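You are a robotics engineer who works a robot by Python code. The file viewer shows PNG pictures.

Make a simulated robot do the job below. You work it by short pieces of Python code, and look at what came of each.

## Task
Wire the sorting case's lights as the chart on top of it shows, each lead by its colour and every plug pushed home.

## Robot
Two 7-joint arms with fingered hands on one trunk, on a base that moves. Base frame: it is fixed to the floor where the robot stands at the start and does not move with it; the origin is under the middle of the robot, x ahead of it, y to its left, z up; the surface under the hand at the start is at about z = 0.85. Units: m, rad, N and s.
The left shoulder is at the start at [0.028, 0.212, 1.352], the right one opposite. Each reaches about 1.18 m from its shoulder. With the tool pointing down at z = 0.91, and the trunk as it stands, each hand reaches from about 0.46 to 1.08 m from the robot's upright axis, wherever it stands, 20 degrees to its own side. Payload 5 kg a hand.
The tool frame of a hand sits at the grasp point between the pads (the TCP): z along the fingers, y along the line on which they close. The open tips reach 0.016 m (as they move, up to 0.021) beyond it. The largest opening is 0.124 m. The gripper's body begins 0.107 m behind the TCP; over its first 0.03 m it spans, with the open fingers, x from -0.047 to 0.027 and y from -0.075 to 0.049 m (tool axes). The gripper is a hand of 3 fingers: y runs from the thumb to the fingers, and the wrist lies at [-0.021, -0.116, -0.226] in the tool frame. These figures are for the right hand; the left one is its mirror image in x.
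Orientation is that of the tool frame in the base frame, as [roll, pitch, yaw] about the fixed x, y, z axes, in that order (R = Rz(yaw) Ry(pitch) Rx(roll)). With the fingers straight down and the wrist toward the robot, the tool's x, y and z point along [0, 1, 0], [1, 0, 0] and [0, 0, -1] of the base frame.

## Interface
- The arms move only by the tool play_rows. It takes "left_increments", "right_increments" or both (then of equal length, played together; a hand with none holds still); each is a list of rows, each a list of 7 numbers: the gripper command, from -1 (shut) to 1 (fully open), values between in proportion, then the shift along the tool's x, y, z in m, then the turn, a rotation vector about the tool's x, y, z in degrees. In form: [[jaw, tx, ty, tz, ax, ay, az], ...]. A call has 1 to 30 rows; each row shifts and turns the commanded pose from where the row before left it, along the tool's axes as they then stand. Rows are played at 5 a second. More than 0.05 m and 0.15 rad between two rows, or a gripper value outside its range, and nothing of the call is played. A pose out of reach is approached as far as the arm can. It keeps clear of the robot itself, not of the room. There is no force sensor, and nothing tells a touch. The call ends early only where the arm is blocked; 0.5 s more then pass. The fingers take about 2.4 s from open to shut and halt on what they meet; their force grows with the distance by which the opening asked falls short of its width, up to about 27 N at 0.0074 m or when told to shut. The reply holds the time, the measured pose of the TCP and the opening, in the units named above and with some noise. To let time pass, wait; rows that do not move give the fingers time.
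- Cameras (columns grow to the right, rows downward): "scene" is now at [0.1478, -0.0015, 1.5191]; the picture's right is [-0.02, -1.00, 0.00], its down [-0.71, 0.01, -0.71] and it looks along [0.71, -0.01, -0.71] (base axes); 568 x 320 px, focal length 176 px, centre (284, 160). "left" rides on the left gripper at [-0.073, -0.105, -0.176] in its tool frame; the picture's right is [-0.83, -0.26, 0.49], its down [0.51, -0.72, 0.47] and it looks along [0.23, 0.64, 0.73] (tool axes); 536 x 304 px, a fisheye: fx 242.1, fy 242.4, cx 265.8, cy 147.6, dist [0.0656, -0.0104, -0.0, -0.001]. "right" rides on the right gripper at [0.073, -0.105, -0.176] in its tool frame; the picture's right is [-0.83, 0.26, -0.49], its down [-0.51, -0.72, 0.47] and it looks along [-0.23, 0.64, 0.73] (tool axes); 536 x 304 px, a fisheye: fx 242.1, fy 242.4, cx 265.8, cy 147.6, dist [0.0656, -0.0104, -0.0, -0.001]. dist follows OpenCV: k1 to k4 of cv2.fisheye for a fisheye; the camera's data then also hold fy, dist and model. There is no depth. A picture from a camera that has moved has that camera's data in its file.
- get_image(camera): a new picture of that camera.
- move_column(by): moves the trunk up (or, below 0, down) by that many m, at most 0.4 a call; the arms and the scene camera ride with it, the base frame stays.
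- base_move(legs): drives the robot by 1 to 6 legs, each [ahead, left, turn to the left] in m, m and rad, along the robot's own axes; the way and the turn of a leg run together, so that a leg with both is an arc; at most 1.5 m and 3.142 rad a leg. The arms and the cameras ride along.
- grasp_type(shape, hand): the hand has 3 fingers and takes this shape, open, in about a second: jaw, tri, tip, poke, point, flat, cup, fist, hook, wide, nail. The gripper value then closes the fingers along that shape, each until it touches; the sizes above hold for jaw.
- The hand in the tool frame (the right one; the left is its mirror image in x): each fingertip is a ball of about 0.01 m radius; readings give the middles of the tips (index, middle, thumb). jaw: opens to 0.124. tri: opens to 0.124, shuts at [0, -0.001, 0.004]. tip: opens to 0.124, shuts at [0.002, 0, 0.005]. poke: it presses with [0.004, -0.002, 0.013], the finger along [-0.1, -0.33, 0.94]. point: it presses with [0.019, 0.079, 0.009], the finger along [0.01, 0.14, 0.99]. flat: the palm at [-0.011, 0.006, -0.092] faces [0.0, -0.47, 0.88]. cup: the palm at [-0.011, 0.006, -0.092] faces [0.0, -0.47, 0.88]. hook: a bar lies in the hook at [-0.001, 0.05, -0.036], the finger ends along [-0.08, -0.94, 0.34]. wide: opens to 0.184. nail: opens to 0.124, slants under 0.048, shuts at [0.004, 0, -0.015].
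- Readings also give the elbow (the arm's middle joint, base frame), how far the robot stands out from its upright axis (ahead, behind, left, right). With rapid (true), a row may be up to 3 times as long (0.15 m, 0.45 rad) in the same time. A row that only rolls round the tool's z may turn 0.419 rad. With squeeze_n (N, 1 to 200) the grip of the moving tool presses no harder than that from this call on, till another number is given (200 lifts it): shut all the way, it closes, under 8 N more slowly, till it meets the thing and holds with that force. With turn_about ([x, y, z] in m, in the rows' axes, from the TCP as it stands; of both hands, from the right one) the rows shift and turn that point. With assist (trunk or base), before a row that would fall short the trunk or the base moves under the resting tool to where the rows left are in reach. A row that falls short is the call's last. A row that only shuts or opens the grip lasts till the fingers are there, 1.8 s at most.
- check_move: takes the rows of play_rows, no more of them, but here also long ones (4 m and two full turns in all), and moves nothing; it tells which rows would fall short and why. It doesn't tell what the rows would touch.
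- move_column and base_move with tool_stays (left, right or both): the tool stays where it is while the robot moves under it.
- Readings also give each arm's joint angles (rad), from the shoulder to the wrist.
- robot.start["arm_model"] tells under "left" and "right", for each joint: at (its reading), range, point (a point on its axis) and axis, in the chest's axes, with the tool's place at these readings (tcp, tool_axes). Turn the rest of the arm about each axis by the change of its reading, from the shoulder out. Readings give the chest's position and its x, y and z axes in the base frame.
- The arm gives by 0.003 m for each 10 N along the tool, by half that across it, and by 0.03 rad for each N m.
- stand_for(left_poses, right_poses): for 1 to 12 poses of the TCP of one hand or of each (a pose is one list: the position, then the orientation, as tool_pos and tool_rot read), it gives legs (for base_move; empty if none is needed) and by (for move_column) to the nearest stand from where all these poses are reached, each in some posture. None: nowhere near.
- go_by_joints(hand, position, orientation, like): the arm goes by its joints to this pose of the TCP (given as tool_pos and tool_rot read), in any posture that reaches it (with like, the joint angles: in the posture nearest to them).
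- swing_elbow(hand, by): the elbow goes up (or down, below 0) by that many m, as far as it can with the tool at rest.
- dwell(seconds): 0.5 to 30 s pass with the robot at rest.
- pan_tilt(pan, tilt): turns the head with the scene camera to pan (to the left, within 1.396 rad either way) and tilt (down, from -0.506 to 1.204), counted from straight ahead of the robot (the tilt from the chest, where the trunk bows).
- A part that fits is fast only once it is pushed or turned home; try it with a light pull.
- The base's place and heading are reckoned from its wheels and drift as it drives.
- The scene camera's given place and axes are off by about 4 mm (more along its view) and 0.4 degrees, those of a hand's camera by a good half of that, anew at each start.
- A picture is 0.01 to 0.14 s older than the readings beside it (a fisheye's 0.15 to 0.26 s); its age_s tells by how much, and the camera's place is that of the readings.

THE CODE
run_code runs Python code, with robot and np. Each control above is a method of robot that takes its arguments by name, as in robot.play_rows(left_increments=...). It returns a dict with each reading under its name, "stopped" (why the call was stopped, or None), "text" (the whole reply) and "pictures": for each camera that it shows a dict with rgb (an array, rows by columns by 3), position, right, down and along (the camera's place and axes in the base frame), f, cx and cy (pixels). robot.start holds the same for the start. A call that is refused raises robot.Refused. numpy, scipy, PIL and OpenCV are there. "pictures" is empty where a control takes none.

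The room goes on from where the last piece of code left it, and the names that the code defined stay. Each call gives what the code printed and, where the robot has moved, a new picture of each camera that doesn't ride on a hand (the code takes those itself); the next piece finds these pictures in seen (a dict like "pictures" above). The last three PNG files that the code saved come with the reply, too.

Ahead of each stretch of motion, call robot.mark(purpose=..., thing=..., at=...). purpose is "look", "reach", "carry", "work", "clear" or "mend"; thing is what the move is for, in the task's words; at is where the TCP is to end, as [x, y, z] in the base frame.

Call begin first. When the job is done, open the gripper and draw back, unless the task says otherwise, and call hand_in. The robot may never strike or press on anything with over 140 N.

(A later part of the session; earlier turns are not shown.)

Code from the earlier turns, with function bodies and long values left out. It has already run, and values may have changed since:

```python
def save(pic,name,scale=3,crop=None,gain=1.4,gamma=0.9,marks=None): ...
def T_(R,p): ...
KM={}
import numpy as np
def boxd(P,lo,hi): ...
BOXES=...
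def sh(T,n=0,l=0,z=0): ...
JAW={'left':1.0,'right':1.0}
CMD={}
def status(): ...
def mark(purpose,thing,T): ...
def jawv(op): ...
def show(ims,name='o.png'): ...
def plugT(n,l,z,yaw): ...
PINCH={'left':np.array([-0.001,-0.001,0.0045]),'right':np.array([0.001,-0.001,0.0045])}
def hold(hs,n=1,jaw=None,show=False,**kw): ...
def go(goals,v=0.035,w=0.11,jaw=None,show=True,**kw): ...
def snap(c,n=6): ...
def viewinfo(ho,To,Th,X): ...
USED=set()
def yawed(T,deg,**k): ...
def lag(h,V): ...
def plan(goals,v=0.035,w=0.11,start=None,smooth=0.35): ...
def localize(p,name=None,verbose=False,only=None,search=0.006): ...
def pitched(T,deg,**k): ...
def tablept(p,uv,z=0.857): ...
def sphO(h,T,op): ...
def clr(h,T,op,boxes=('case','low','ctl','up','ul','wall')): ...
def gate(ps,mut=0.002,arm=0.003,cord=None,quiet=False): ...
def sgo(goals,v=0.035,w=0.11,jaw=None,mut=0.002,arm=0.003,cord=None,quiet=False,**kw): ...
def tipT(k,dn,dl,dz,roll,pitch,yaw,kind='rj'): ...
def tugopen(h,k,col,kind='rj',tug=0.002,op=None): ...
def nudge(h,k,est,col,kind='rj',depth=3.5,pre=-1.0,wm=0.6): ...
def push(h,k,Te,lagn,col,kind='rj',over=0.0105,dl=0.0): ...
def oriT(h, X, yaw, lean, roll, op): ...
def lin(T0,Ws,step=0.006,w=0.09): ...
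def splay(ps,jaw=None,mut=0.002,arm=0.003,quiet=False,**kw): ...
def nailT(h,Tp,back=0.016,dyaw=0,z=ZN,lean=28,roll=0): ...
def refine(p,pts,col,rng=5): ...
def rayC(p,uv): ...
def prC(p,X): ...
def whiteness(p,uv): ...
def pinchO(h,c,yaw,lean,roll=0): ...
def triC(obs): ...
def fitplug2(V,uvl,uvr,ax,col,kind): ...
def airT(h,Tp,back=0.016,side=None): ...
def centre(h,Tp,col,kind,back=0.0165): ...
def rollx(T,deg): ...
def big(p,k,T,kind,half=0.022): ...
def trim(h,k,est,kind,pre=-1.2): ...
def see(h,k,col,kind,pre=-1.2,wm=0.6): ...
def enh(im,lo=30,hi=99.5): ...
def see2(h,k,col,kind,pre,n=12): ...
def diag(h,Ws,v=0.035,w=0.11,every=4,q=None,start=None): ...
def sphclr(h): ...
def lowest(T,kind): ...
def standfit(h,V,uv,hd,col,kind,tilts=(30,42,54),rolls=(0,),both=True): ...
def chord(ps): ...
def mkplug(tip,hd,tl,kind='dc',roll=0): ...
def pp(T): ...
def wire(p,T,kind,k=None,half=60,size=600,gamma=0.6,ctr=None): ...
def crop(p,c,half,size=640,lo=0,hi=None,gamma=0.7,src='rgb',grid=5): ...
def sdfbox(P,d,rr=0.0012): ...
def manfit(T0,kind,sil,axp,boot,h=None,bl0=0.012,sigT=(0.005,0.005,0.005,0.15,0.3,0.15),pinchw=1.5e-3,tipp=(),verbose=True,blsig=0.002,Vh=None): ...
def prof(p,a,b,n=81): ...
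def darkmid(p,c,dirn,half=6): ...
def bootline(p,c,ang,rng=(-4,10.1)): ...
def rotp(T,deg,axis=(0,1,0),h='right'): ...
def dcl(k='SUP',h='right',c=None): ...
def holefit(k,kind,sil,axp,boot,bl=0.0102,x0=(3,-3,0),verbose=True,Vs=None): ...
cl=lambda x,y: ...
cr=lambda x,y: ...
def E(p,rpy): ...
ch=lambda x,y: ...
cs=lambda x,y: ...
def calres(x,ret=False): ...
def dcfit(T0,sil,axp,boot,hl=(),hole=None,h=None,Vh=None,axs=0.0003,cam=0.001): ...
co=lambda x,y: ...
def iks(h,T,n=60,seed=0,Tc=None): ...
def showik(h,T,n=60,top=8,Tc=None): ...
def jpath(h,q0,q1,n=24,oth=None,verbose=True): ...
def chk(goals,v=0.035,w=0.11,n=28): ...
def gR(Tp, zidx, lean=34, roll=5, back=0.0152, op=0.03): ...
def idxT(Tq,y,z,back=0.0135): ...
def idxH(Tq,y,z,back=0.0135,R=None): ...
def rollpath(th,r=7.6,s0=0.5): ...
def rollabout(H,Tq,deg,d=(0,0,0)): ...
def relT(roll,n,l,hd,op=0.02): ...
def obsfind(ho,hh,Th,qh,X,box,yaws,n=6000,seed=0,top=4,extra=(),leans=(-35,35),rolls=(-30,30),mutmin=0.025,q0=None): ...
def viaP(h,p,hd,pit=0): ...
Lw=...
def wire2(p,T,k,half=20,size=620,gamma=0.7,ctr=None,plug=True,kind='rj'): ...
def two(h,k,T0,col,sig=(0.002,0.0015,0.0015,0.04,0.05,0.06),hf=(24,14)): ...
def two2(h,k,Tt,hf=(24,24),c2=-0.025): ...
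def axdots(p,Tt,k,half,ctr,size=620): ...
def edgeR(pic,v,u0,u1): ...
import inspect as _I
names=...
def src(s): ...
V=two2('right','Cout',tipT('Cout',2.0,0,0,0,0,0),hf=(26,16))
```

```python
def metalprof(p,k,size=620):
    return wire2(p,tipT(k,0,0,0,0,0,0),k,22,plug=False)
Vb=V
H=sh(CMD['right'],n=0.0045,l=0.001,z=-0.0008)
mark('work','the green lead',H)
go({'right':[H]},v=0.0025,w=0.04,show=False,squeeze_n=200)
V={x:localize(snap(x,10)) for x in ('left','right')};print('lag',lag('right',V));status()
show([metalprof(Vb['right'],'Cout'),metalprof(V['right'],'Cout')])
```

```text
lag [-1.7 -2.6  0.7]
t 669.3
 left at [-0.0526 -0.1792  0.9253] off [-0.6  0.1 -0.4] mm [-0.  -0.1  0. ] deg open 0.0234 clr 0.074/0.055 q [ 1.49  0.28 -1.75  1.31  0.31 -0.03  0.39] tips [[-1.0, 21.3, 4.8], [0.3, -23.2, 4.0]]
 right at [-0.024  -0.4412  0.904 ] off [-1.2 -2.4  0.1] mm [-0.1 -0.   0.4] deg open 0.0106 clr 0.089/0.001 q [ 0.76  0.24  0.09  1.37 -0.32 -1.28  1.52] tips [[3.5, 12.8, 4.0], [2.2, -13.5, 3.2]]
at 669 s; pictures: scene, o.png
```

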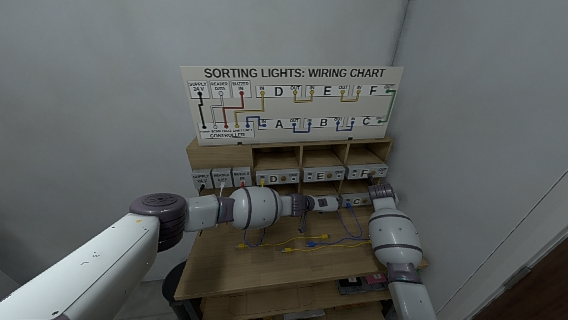

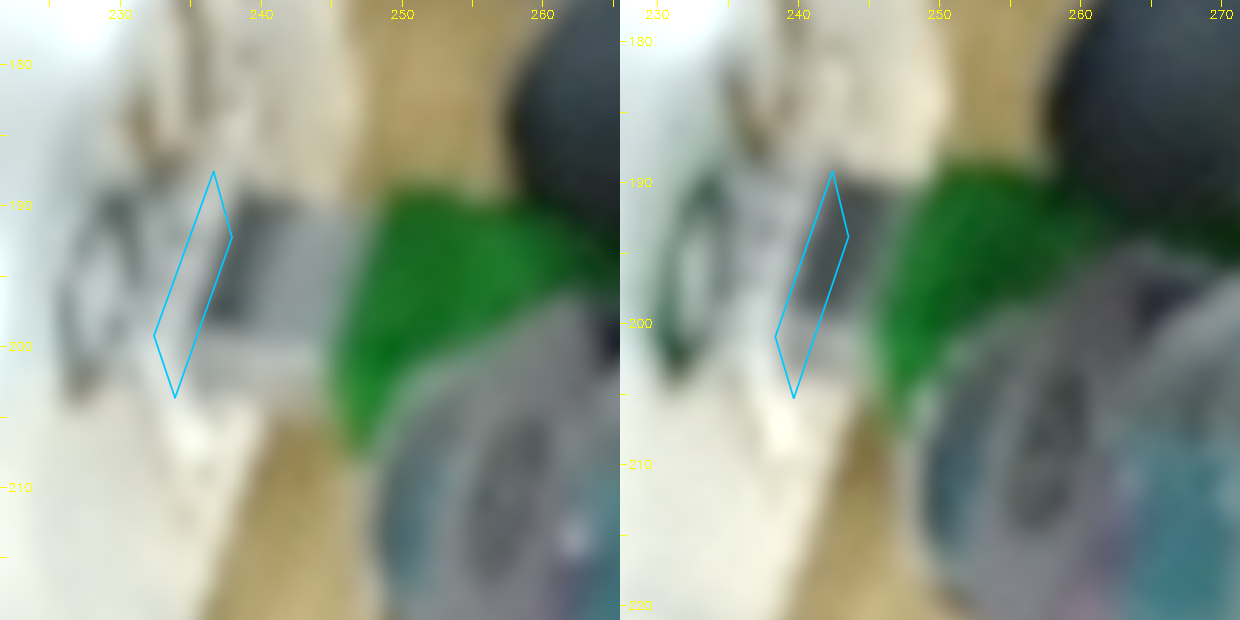

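```python
Vb=V
H=sh(CMD['right'],n=0.009,l=0.0,z=-0.001)
go({'right':[H]},v=0.003,w=0.04,show=False,squeeze_n=200)
V={x:localize(snap(x,10)) for x in ('left','right')};print('lag',lag('right',V));status();print(sphclr('right'))
show([metalprof(Vb['right'],'Cout'),metalprof(V['right'],'Cout')])
```

```text
lag [-4.3 -3.2  1.9]
t 670.8
 left at [-0.0522 -0.1791  0.9248] off [-0.2  0.2 -0.9] mm [0.  0.  0.1] deg open 0.0234 clr 0.075/0.057 q [ 1.49  0.28 -1.75  1.31  0.31 -0.03  0.39] tips [[-1.0, 21.3, 4.8], [0.3, -23.2, 4.0]]
 right at [-0.0178 -0.4413  0.9043] off [-4.  -2.5  1.4] mm [-0.1 -0.   0.4] deg open 0.0106 clr 0.090/0.002 q [ 0.78  0.24  0.09  1.34 -0.32 -1.27  1.52] tips [[3.5, 12.8, 4.0], [-0.2, -13.5, 2.7]]
[301. 261. 198. 144.  93.  98. 129.  90.  96.  92.]
at 671 s; pictures: scene, o.png
```

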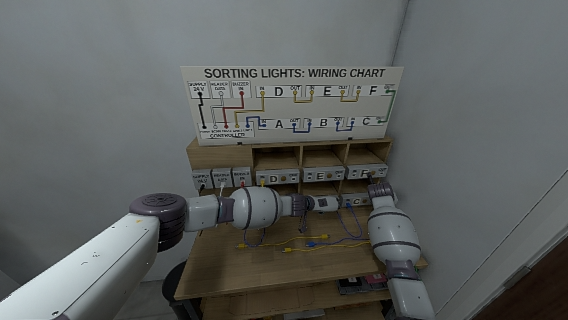

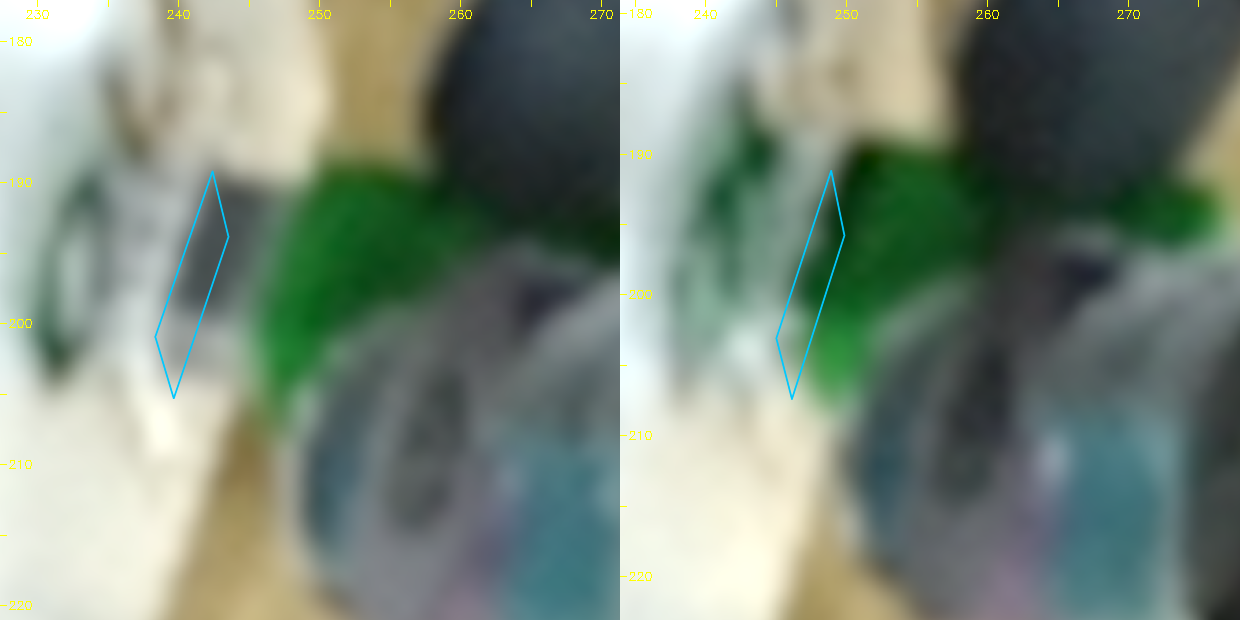

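```python
Vb=V
H=sh(CMD['right'],n=0.0055,l=0.0008,z=-0.001)
go({'right':[H]},v=0.003,w=0.04,show=False,squeeze_n=200)
V={x:localize(snap(x,10)) for x in ('left','right')};print('lag',lag('right',V));status();print(sphclr('right'))
show([metalprof(Vb['right'],'Cout'),metalprof(V['right'],'Cout')])
```

```text
lag [-8.4 -3.1  3.4]
t 671.7
 left at [-0.0527 -0.1792  0.9266] off [-0.7  0.1  0.9] mm [-0.1 -0.1  0. ] deg open 0.0234 clr 0.075/0.056 q [ 1.49  0.28 -1.75  1.31  0.31 -0.03  0.39] tips [[-1.0, 21.3, 4.8], [0.3, -23.2, 4.0]]
 right at [-0.016  -0.4403  0.9048] off [-7.6 -2.3  2.9] mm [-0.1 -0.1  0.5] deg open 0.0103 clr 0.087/0.002 q [ 0.79  0.24  0.08  1.33 -0.33 -1.27  1.52] tips [[4.6, 14.3, 5.3], [-1.8, -11.5, 2.2]]
[302. 262. 195. 143.  94. 100. 130.  91.  91.  87.]
at 672 s; pictures: scene, o.png
```

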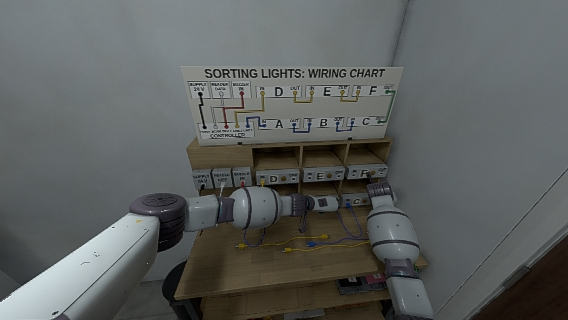

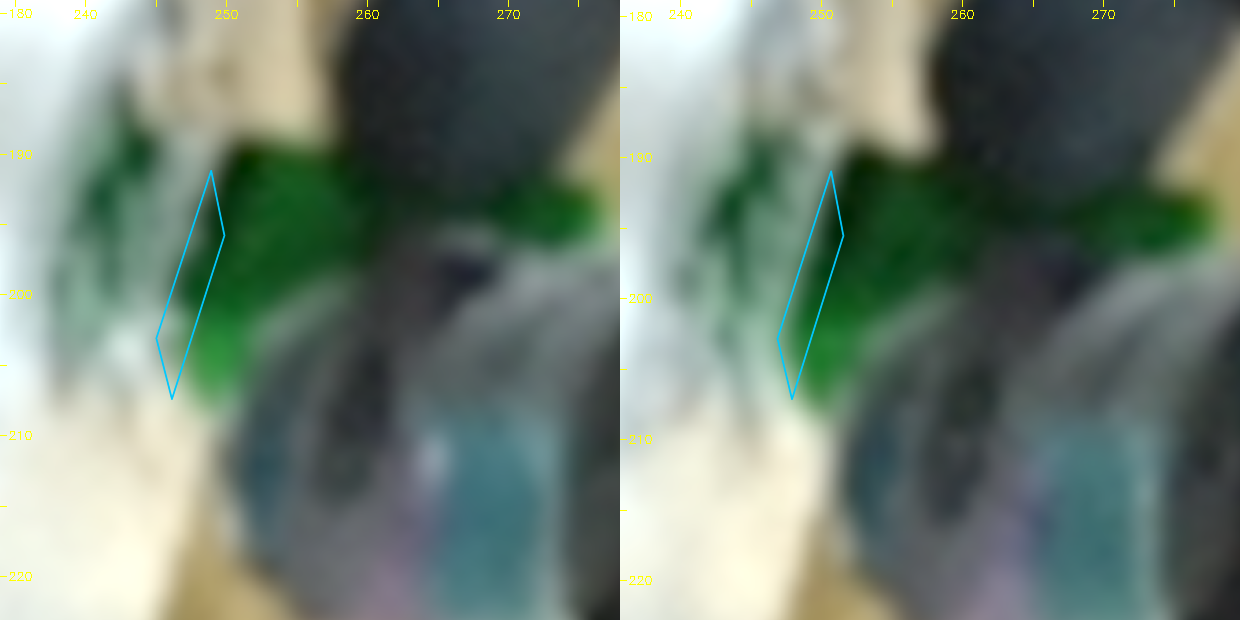

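```python
Vb=V
H=sh(CMD['right'],n=0.002,z=-0.0005)
go({'right':[H]},v=0.003,w=0.04,show=False,squeeze_n=200)
V={x:localize(snap(x,10)) for x in ('left','right')};print('lag',lag('right',V));status()
show([metalprof(Vb['right'],'Cout'),metalprof(V['right'],'Cout')])
```

```text
lag [-10.4  -3.1   3. ]
t 672.2
 left at [-0.053  -0.1791  0.9267] off [-1.   0.2  1. ] mm [0.  0.1 0.1] deg open 0.0234 clr 0.075/0.056 q [ 1.49  0.28 -1.75  1.31  0.31 -0.03  0.39] tips [[-1.0, 21.3, 4.8], [0.3, -23.2, 4.0]]
 right at [-0.0158 -0.4402  0.9049] off [-9.4 -2.3  3.5] mm [-0.3 -0.2  0.8] deg open 0.0103 clr 0.086/0.003 q [ 0.79  0.23  0.08  1.32 -0.33 -1.28  1.53] tips [[4.6, 14.3, 5.3], [-2.6, -12.1, 1.7]]
at 672 s; pictures: scene, o.png
```

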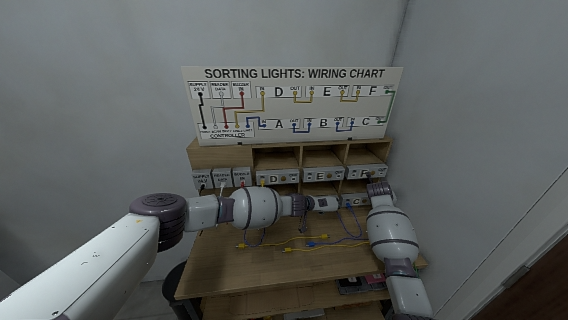

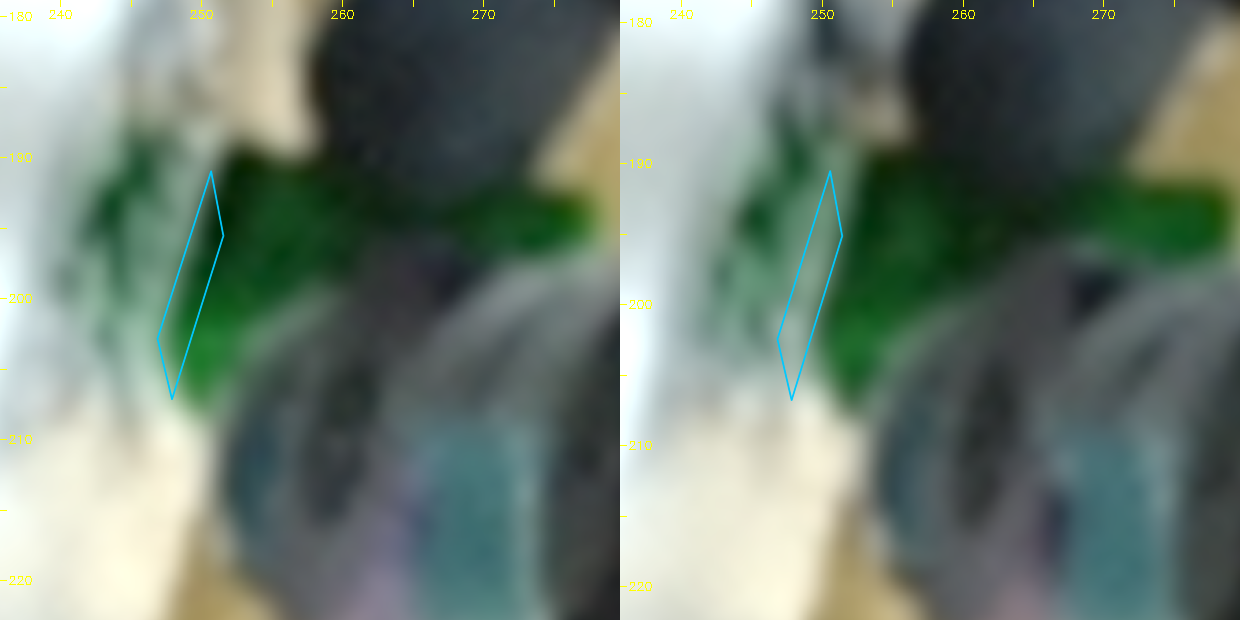

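```python
H=sh(CMD['right'],n=-0.0098,l=-0.0022,z=0.003)
go({'right':[H]},v=0.004,w=0.04,show=False)
print([ (op,np.round(clr('right',H,op)[0],4)) for op in (0.011,0.018,0.022,0.026)])
Vb=V
go({'right':[sh(CMD['right'],n=-0.0024)]},v=0.004,show=False)
V={x:localize(snap(x,10)) for x in ('left','right')};print('lag',lag('right',V));status()
show([metalprof(Vb['right'],'Cout'),metalprof(V['right'],'Cout')])
```

```text
[(0.011, np.float64(0.003)), (0.018, np.float64(0.0017)), (0.022, np.float64(0.0009)), (0.026, np.float64(0.0001))]
lag [ 0.1 -0.7  0.5]
t 673.7
 left at [-0.0502 -0.1796  0.9251] off [ 1.8 -0.3 -0.6] mm [ 0. -0.  0.] deg open 0.0234 clr 0.073/0.055 q [ 1.49  0.28 -1.75  1.31  0.31 -0.03  0.39] tips [[-1.0, 21.3, 4.8], [0.3, -23.2, 4.0]]
 right at [-0.0178 -0.4403  0.9048] off [ 0.7 -0.1  0.4] mm [-0.1 -0.1  0.6] deg open 0.0103 clr 0.090/0.005 q [ 0.78  0.25  0.07  1.35 -0.31 -1.28  1.53] tips [[6.1, 13.2, 4.8], [-1.4, -11.7, 1.8]]
at 674 s; pictures: scene, o.png
```

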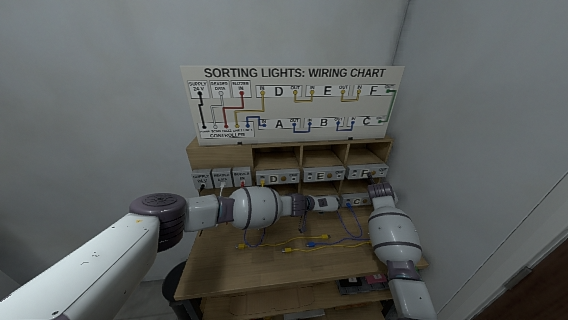

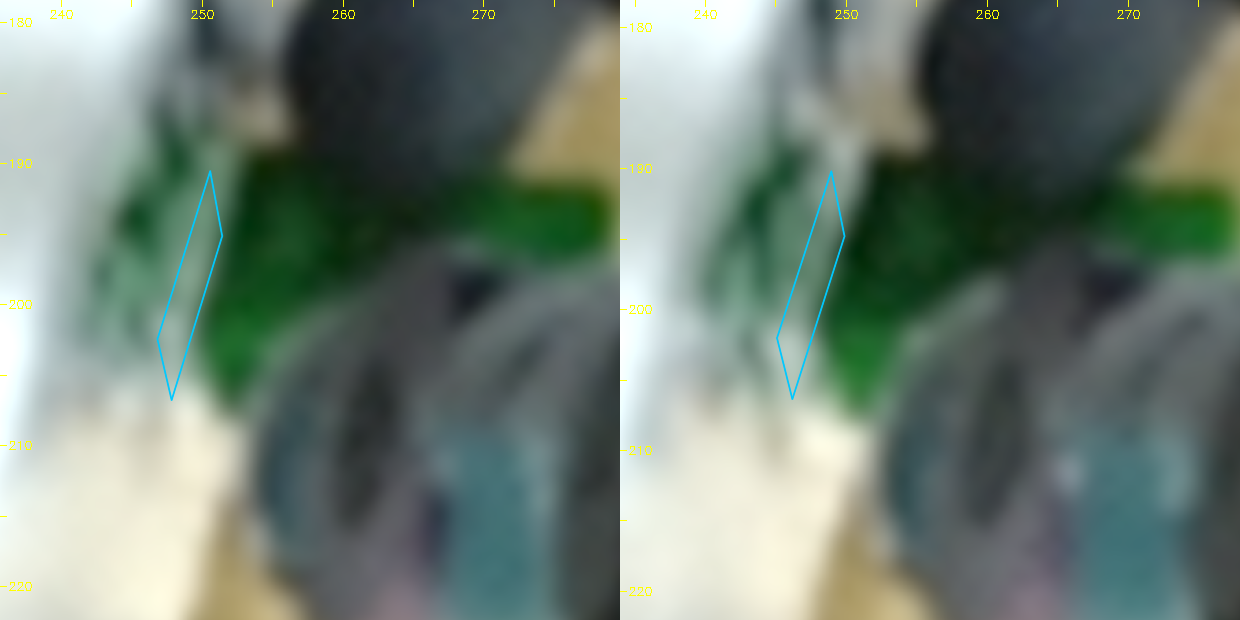

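```python
Vb=V
go({'right':[sh(CMD['right'],n=-0.0015)]},v=0.004,show=False)
V={x:localize(snap(x,10)) for x in ('left','right')};print('lag',lag('right',V));status()
show([metalprof(Vb['right'],'Cout'),metalprof(V['right'],'Cout')])
```

```text
lag [ 2.2 -0.   0.6]
t 674.2
 left at [-0.0504 -0.1796  0.9247] off [ 1.6 -0.3 -1. ] mm [ 0. -0.  0.] deg open 0.0234 clr 0.073/0.054 q [ 1.49  0.28 -1.75  1.31  0.31 -0.03  0.39] tips [[-1.0, 21.3, 4.8], [0.3, -23.2, 4.0]]
 right at [-0.0182 -0.4403  0.9044] off [ 1.8 -0.2  0. ] mm [-0.1  0.1  0.4] deg open 0.0103 clr 0.091/0.004 q [ 0.78  0.25  0.08  1.35 -0.31 -1.28  1.53] tips [[6.1, 13.2, 4.8], [-1.4, -11.7, 1.8]]
at 674 s; pictures: scene, o.png
```

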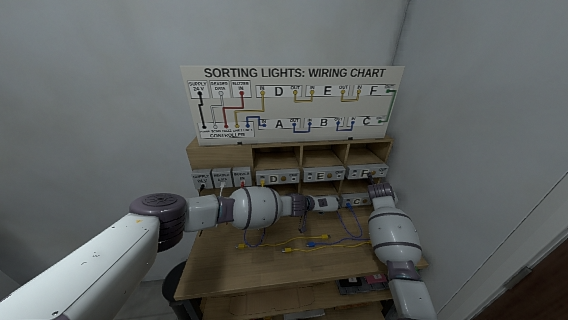

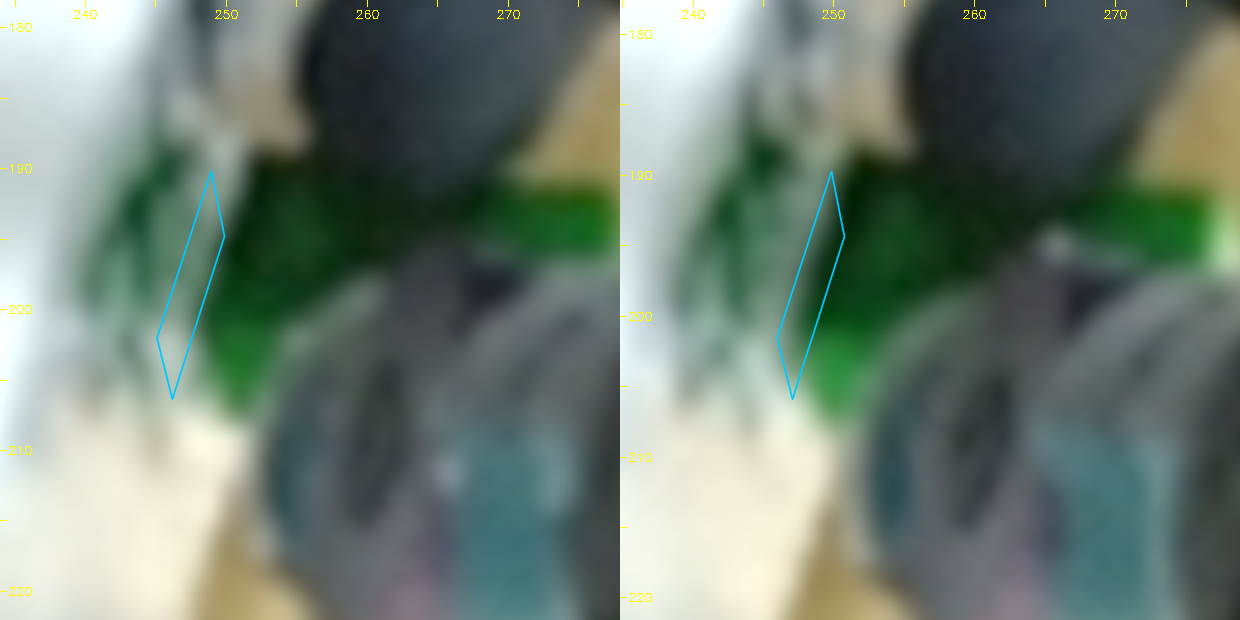

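```python
USED.add('Cout')
T0=CMD['right'];print(pp(T0))
A=sh(T0,n=-0.012,z=0.022,l=0.002);B=sh(T0,n=-0.05,z=0.06,l=0.02)
for P in [(-0.2,-0.38,0.99),(-0.28,-0.36,0.99)]:
    for pit in (0,-25):
        C=pitched(T0,pit);C[:3,3]=P
        print(P,pit,pp(C));q=diag('right',[A,B,C],every=100);chk({'right':[A,B,C]})
p=snap('left',4);save(p,'l.png',2,gain=1.3)
print(prC(localize(p),np.array([[-0.32,-0.44,0.86],[-0.39,-0.44,0.84]])))
```

```text
(array([-0.02 , -0.44 ,  0.904]), array([-177.,  -33.,   -2.]))
(-0.2, -0.38, 0.99) 0 (array([-0.2 , -0.38,  0.99]), array([-177.,  -33.,   -2.]))
0 [-0.02 -0.44  0.9 ] [ 0.77  0.25  0.08  1.36 -0.31 -1.28  1.52] j2 0.65 arm 0.091 elb [-0.57 -0.22  0.97]
9 [-0.2  -0.38  0.99] [ 0.48  0.25  0.15  2.01 -0.26 -1.64  1.42] j6 0.37 arm 0.151 elb [-0.69 -0.21  0.91]
every row is in reach
right fingertips at the last pose, as now bent (base frame): [[0.764, -0.373, 0.987], [0.706, -0.365, 1.042], [0.754, -0.348, 0.987]]
(-0.2, -0.38, 0.99) -25 (array([-0.2 , -0.38,  0.99]), array([-178.,   -8.,   -2.]))
0 [-0.02 -0.44  0.9 ] [ 0.77  0.25  0.08  1.36 -0.31 -1.28  1.52] j2 0.65 arm 0.091 elb [-0.57 -0.22  0.97]
9 [-0.2  -0.38  0.99] [ 0.69  0.31  0.02  1.81 -0.33 -2.01  1.21] j6 0.00 arm 0.146 elb [-0.61 -0.24  0.96]
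every row is in reach
right fingertips at the last pose, as now bent (base frame): [[0.763, -0.373, 0.985], [0.733, -0.362, 1.058], [0.753, -0.348, 0.987]]
(-0.28, -0.36, 0.99) 0 (array([-0.28, -0.36,  0.99]), array([-177.,  -33.,   -2.]))
0 [-0.02 -0.44  0.9 ] [ 0.77  0.25  0.08  1.36 -0.31 -1.28  1.52] j2 0.65 arm 0.091 elb [-0.57 -0.22  0.97]
12 [-0.28 -0.36  0.99] [ 0.33  0.24  0.19  2.21 -0.24 -1.69  1.41] j4 0.30 arm 0.171 elb [-0.76 -0.2   0.89]
every row is in reach
right fingertips at the last pose, as now bent (base frame): [[0.683, -0.362, 0.988], [0.625, -0.355, 1.042], [0.673, -0.337, 0.987]]
(-0.28, -0.36, 0.99) -25 (array([-0.28, -0.36,  0.99]), array([-178.,   -8.,   -2.]))
0 [-0.02 -0.44  0.9 ] [ 0.77  0.25  0.08  1.36 -0.31 -1.28  1.52] j2 0.65 arm 0.091 elb [-0.57 -0.22  0.97]
12 [-0.28 -0.36  0.99] [ 0.56  0.19  0.15  2.04 -0.48 -2.01  1.04] j6 0.00 arm 0.175 elb [-0.65 -0.18  0.92]
every row is in reach
right fingertips at the last pose, as now bent (base frame): [[0.681, -0.362, 0.984], [0.651, -0.352, 1.058], [0.672, -0.337, 0.987]]
[[372.74938997 -26.22252168]
 [398.86525632 -54.83885088]]
at 674 s; pictures: scene, l.png
```

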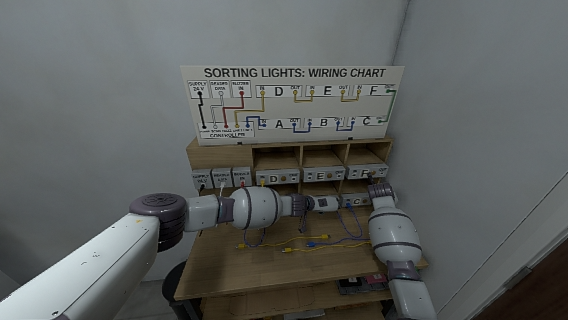

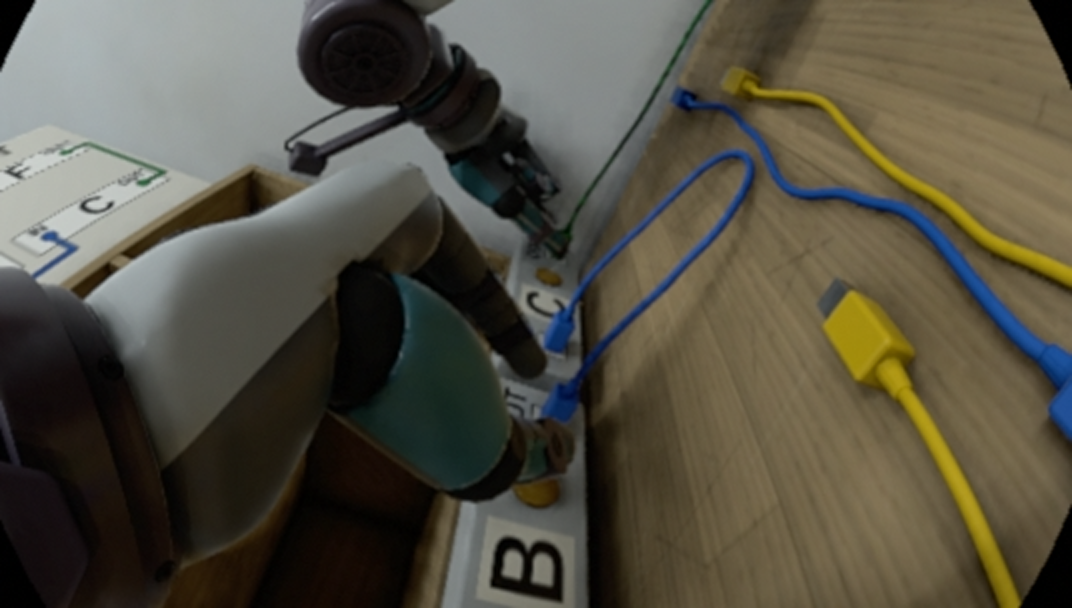

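```python
print([pp(T) for T in Lw])
L0=CMD['left'];print(pp(L0))
La=sh(L0,n=-0.012,z=0.03,l=0.01);Lb=sh(L0,n=-0.06,z=0.05,l=0.04);Lc=sh(L0,n=-0.15,z=0.06,l=0.06)
Cr=T0.copy();Cr[:3,3]=(-0.2,-0.385,0.985)
print(viewinfo('left',Lc,Cr,np.array([-0.39,-0.44,0.84])))
print(viewinfo('right',Cr,Lc,np.array([-0.39,-0.44,0.84])))
ps=plan({'right':[A,B,Cr],'left':[La,Lb,Lc]},0.03,0.1);gate(ps)
```

```text
[(array([-0.26,  0.25,  1.04]), array([178., -10.,  70.])), (array([-0.25,  0.08,  1.03]), array([168., -18.,  48.])), (array([-0.16, -0.08,  0.99]), array([157., -28.,  22.])), (array([-0.075, -0.159,  0.95 ]), array([151., -35.,   8.])), (array([-0.05 , -0.179,  0.925]), array([151., -35.,   8.]))]
(array([-0.052, -0.179,  0.926]), array([151., -35.,   8.]))
{'uv': array([379.79885004,  34.96983408]), 'free': np.float64(34.96983337402344), 'los': np.float64(0.17184510170390865), 'dist': np.float64(0.5185805556095274), 'dir': array([0.08898123, 0.92657899, 0.36542266])}
{'uv': array([402.86135163, 232.06708832]), 'free': np.float64(-7.427284240722656), 'los': np.float64(0.1825613081136752), 'dist': np.float64(0.39857260666238165), 'dir': array([0.39669244, 0.37821283, 0.83641506])}
rows 12 {'right': [0.091, 0.003, 0.383, 0.0], 'left': [0.074, 0.055, 0.634, 0.0]} mut 0.084 cord {'right': 0.092, 'left': 0.026} OK
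at 674 s; pictures: none, as the robot has not moved
```

```python
Cr=T0.copy();Cr[:3,3]=(-0.13,-0.40,0.985)
Lc=yawed(L0,-8,n=-0.17,z=0.06,l=0.06)
print(viewinfo('left',Lc,Cr,np.array([-0.39,-0.44,0.84])))
mark('clear','the green lead',Cr)
hold(['right'],1,jaw={'right':jawv(0.024)})
V={x:localize(snap(x,6)) for x in ('left','right')};im0=metalprof(V['right'],'Cout');status()
sgo({'right':[A,B,Cr],'left':[La,Lb,Lc]},v=0.025,w=0.1)
status()
V={x:localize(snap(x,6)) for x in ('left','right')}
save(V['left'],'l.png',2,gain=1.3);save(V['right'],'r.png',2,gain=1.3);show([im0,metalprof(V['right'],'Cout')])
```

```text
{'uv': array([361.75425073,  62.34451782]), 'free': np.float64(62.34451675415039), 'los': np.float64(0.19694381327691823), 'dist': np.float64(0.5357992812630176), 'dir': array([0.09288258, 0.93074369, 0.35367925])}
t 675.7
 left at [-0.0504 -0.1797  0.9252] off [ 1.6 -0.4 -0.5] mm [ 0. -0.  0.] deg open 0.0234 clr 0.074/0.055 q [ 1.49  0.28 -1.75  1.31  0.31 -0.03  0.39] tips [[-1.0, 21.3, 4.8], [0.3, -23.2, 4.0]]
 right at [-0.0189 -0.4413  0.905 ] off [ 1.1 -1.1  0.6] mm [-0.  -0.1  0.4] deg open 0.0235 clr 0.091/0.003 q [ 0.78  0.25  0.08  1.35 -0.31 -1.28  1.52] tips [[1.8, 22.1, 5.2], [-1.1, -22.6, 4.8]]
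rows 13 {'right': [0.09, 0.003, 0.445, 0.0], 'left': [0.074, 0.055, 0.64, 0.0]} mut 0.084 cord {'right': 0.092, 'left': 0.026} OK
t 678.6
 left at [-0.2193 -0.1179  0.9837] off [ 2.7  1.4 -2. ] mm [ 0.  -0.2 -0. ] deg open 0.0234 clr 0.182/0.132 q [ 1.52  0.54 -1.74  1.87  0.26 -0.21  0.37] tips [[-1.0, 21.3, 4.8], [0.3, -23.2, 4.0]]
 right at [-0.1291 -0.4003  0.9846] off [ 0.9 -0.3 -0.4] mm [-0.  -0.1  0.4] deg open 0.0245 clr 0.132/0.044 q [ 0.61  0.25  0.12  1.8  -0.28 -1.56  1.43] tips [[1.8, 22.1, 5.2], [0.0, -23.3, 3.9]]
at 679 s; pictures: scene, l.png, r.png, o.png
```

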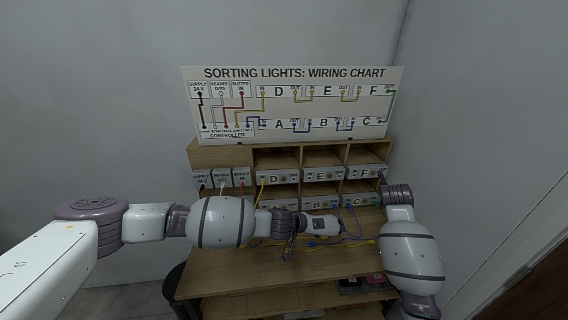

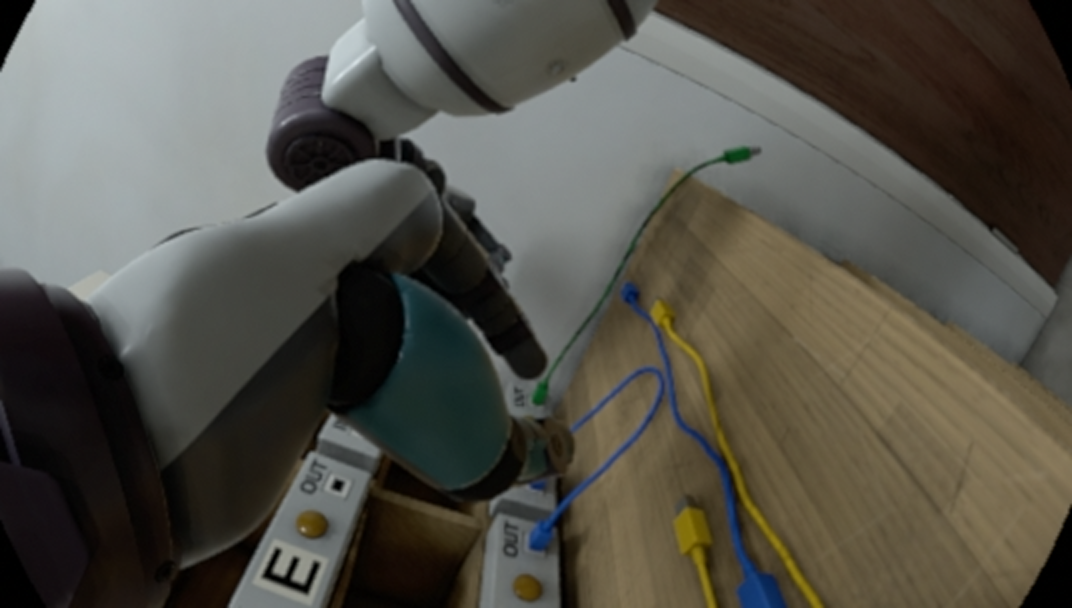

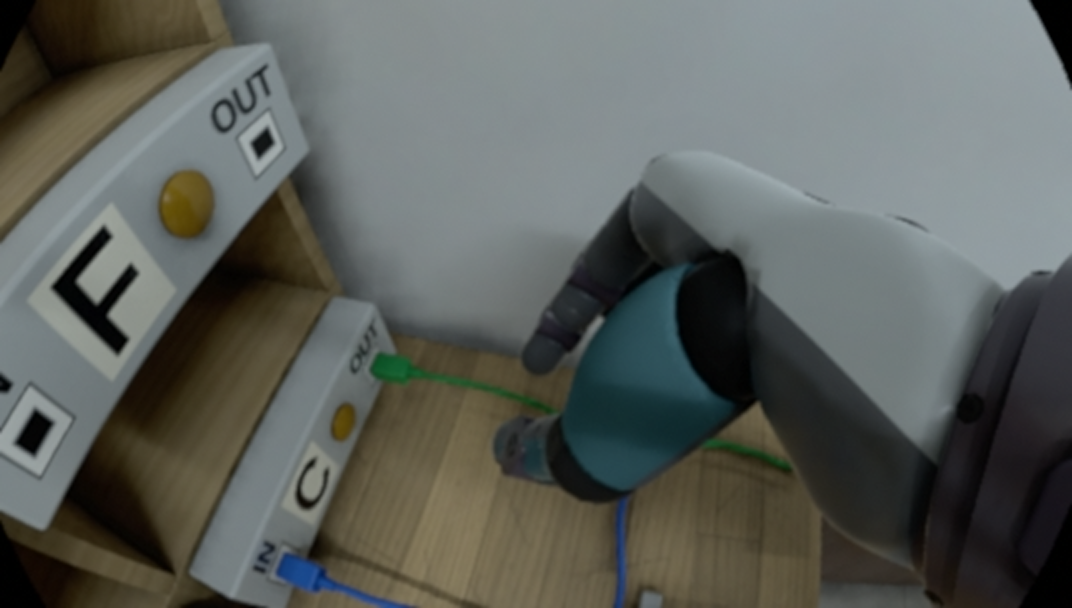

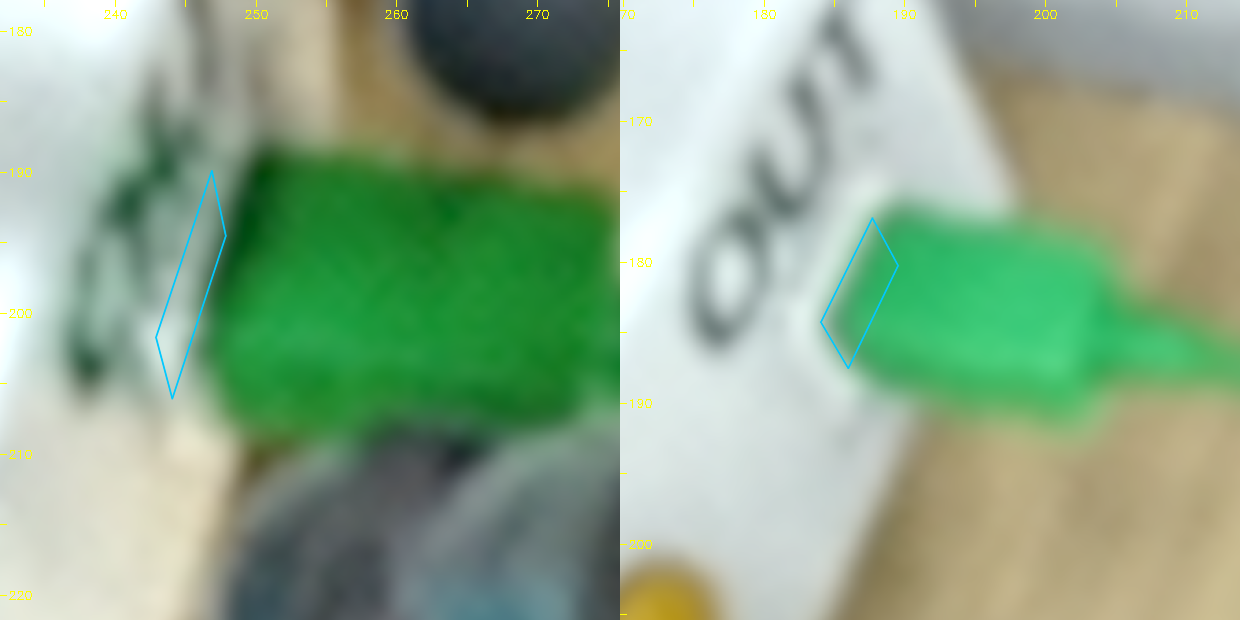

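```python
V={x:localize(snap(x,14)) for x in ('left','right')}
def onl(p,uv,l):
    o,d=rayC(p,np.array(uv,float));return o+d*(l-o[1])/d[1]
for uv in [(790,467),(710,443),(550,410)]:
    print('right cord',[tablept(V['right'],np.array(uv)/2,z).round(3) for z in (0.854,0.865,0.88)])
for l in (-0.44,-0.41):
    print(l,[onl(V['left'],np.array(uv)/2,l).round(3) for uv in [(600,305),(640,235),(680,182),(705,165),(725,158),(750,153),(760,151)]])
im,M=crop(V['left'],(366,78),18,640)
show([im])
```

```text
right cord [array([-0.3  , -0.443,  0.854]), array([-0.295, -0.438,  0.865]), array([-0.289, -0.432,  0.88 ])]
right cord [array([-0.239, -0.453,  0.854]), array([-0.236, -0.447,  0.865]), array([-0.233, -0.44 ,  0.88 ])]
right cord [array([-0.121, -0.456,  0.854]), array([-0.123, -0.451,  0.865]), array([-0.125, -0.443,  0.88 ])]
-0.44 [array([-0.152, -0.44 ,  0.877]), array([-0.245, -0.44 ,  0.871]), array([-0.314, -0.44 ,  0.856]), array([-0.342, -0.44 ,  0.839]), array([-0.358, -0.44 ,  0.822]), array([-0.375, -0.44 ,  0.798]), array([-0.382, -0.44 ,  0.788])]
-0.41 [array([-0.164, -0.41 ,  0.887]), array([-0.25 , -0.41 ,  0.881]), array([-0.316, -0.41 ,  0.866]), array([-0.342, -0.41 ,  0.85 ]), array([-0.357, -0.41 ,  0.834]), array([-0.373, -0.41 ,  0.812]), array([-0.38 , -0.41 ,  0.802])]
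at 679 s; pictures: o.png
```

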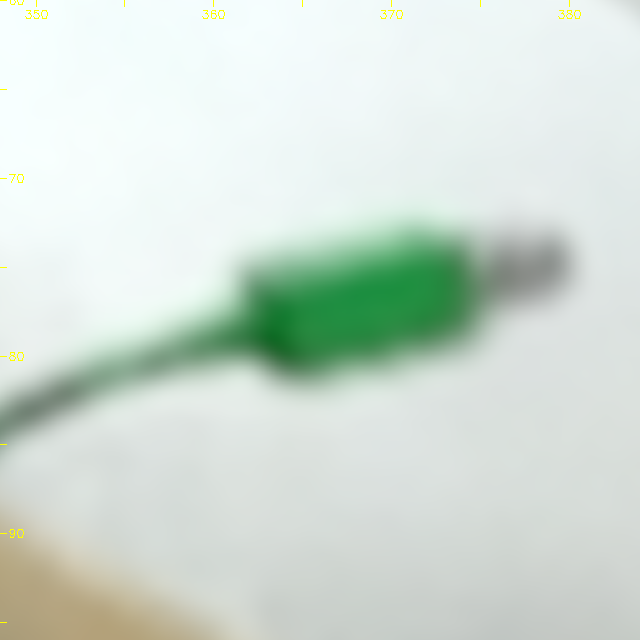

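```python
print(KM['right']['lo'].round(2),KM['right']['hi'].round(2));print(KM['left']['lo'].round(2),KM['left']['hi'].round(2))
print(BOXES);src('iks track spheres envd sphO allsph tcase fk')
print(PINCH)
xp=np.array([-0.57,0,-0.82]);xp/=np.linalg.norm(xp);cg=np.array([-0.365,-0.438,0.812])
def wideT(h,c,a,y,th):
    # plug axis a at angle th from tool +x toward +z ; tool y given
    a=np.array(a,float);a/=np.linalg.norm(a);y=np.array(y,float);y-=a*(y@a);y/=np.linalg.norm(y);b=np.cross(a,y)
    c_,s_=np.cos(np.radians(th)),np.sin(np.radians(th));x=c_*a-s_*b;z=s_*a+c_*b
    T=T_(np.stack([x,y,z],1),np.array(c,float));T[:3,3]-=T[:3,:3]@PINCH[h];return T
Ts=wideT('right',cg,xp,(0.82,0,-0.57),28);Tf=wideT('right',(-0.03,-0.44,1.077),(1,0,0),(0,0,1),28)
print(Ts[:3,:3].round(2));os_=showik('right',Ts,120,10);of_=showik('right',Tf,120,10)
```

```text
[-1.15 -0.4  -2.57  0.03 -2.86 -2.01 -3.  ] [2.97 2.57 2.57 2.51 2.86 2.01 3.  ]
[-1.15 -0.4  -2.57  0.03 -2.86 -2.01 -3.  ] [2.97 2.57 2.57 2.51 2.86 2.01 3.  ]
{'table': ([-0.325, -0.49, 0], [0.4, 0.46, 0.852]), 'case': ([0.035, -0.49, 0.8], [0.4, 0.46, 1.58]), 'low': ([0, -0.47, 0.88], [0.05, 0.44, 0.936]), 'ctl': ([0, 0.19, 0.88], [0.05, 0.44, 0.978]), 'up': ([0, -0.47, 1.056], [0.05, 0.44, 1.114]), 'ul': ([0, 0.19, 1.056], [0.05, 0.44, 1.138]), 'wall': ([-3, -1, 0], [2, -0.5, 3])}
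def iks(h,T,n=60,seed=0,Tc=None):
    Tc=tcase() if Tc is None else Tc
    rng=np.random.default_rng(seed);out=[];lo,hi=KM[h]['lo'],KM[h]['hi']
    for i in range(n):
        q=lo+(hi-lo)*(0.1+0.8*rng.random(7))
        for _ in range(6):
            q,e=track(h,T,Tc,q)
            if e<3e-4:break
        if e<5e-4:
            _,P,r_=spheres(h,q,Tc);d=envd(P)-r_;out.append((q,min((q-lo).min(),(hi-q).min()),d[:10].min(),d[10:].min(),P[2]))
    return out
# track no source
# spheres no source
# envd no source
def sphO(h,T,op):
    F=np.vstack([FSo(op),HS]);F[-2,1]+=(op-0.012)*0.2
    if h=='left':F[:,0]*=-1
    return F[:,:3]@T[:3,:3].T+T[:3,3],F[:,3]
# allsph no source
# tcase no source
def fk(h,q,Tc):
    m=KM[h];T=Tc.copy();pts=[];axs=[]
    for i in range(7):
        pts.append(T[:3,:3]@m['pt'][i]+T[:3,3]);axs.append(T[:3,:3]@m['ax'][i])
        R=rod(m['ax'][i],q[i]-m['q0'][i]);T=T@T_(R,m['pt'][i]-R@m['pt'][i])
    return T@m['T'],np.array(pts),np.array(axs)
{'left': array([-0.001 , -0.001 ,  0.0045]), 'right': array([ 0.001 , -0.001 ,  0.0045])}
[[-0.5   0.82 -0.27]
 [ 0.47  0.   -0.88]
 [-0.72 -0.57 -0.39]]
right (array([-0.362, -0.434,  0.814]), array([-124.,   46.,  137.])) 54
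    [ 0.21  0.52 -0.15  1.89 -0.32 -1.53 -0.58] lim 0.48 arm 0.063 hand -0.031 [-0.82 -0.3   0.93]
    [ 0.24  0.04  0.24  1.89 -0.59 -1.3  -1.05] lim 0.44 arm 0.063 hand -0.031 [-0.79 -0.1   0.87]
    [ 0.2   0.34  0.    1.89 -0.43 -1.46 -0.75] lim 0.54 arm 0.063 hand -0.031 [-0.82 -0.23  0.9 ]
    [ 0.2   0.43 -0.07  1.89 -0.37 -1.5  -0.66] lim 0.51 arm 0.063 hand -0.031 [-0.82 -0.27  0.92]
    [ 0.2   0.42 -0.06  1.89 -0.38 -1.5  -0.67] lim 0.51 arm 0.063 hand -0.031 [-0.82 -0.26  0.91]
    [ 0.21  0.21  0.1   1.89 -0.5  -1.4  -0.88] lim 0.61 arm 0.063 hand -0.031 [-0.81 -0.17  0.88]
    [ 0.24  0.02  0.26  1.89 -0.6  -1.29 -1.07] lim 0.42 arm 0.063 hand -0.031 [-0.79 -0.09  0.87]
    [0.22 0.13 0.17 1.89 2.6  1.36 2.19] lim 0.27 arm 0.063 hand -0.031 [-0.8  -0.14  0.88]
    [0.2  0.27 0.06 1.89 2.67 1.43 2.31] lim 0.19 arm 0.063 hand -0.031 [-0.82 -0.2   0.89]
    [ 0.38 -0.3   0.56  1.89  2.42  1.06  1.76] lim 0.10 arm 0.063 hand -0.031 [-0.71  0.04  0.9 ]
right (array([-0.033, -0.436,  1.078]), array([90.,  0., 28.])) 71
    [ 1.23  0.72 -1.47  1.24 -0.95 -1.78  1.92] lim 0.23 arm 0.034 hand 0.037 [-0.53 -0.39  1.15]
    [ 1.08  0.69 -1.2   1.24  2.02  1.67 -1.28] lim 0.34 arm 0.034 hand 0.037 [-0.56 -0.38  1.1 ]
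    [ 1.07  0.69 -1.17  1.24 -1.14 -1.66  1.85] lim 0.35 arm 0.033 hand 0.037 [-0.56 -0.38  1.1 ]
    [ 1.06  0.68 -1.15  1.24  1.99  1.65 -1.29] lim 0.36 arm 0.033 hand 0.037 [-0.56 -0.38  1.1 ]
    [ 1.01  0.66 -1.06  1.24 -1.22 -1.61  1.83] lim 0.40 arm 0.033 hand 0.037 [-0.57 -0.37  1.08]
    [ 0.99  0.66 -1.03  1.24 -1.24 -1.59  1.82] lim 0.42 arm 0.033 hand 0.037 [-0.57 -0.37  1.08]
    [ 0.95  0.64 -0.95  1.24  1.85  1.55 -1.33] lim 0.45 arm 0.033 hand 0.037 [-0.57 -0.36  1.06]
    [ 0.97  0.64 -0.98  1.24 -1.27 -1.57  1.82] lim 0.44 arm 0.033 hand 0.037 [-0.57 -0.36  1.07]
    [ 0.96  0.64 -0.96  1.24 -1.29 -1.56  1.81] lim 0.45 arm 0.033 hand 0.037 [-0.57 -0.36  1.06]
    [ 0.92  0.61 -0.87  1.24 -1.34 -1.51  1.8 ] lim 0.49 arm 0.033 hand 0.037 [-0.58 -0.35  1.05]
at 679 s; pictures: none, as the robot has not moved
```

```python
for uv in [(628,46),(800,172),(1020,360),(660,10),(800,105),(1055,292)]:
    print('frame',uv,onl(V['left'],np.array(uv)/2,-0.5).round(3))
ps_=robot.get_image(camera='scene')['pictures']['scene']
for uv in [(520,272),(525,267),(515,277),(470,300),(490,300),(540,250)]:
    o,d=rayC(ps_,np.array(uv,float));print('scene',uv,(o+d*(-0.5-o[1])/d[1]).round(3))
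for th in (152,170,185):
    Tg=wideT('right',cg,xp,(0,-1,0),th);print(th,clr('right',Tg,0.028),(boxd(sphO('right',Tg,0.028)[0],*BOXES['table'])-sphO('right',Tg,0.028)[1]).min().round(3));o=showik('right',Tg,40,2)
    for hd in (100,115):
        a=np.array([np.cos(np.radians(hd)),np.sin(np.radians(hd)),0]);Td=wideT('right',(-0.268,-0.215,0.863),a,np.cross((0,0,1),a),th);print('   put',hd);o=showik('right',Td,40,2)
for hd in (100,115,130):
    Tq=gR(plugT(-0.275,-0.2,0.858,hd),0.8605,34,2.3);o=showik('right',Tq,40,3)
```

```text
frame (628, 46) [-0.429 -0.5    0.956]
frame (800, 172) [-0.389 -0.5    0.696]
frame (1020, 360) [-0.332 -0.5    0.02 ]
frame (660, 10) [-0.482 -0.5    0.939]
frame (800, 105) [-0.462 -0.5    0.736]
frame (1055, 292) [-0.479 -0.5    0.036]
Traceback (most recent call last):
  File "code401", line 5, in <module>
    o,d=rayC(ps_,np.array(uv,float));print('scene',uv,(o+d*(-0.5-o[1])/d[1]).round(3))
        ~~~~^^^^^^^^^^^^^^^^^^^^^^^^
  File "code210", line 4, in rayC
    pc=cal(p);d=ray(pc,uv);return toC(pc['position']),TBC[:3,:3].T@np.array(d)
KeyError: 'cam'
at 679 s; pictures: none, as the robot has not moved
```

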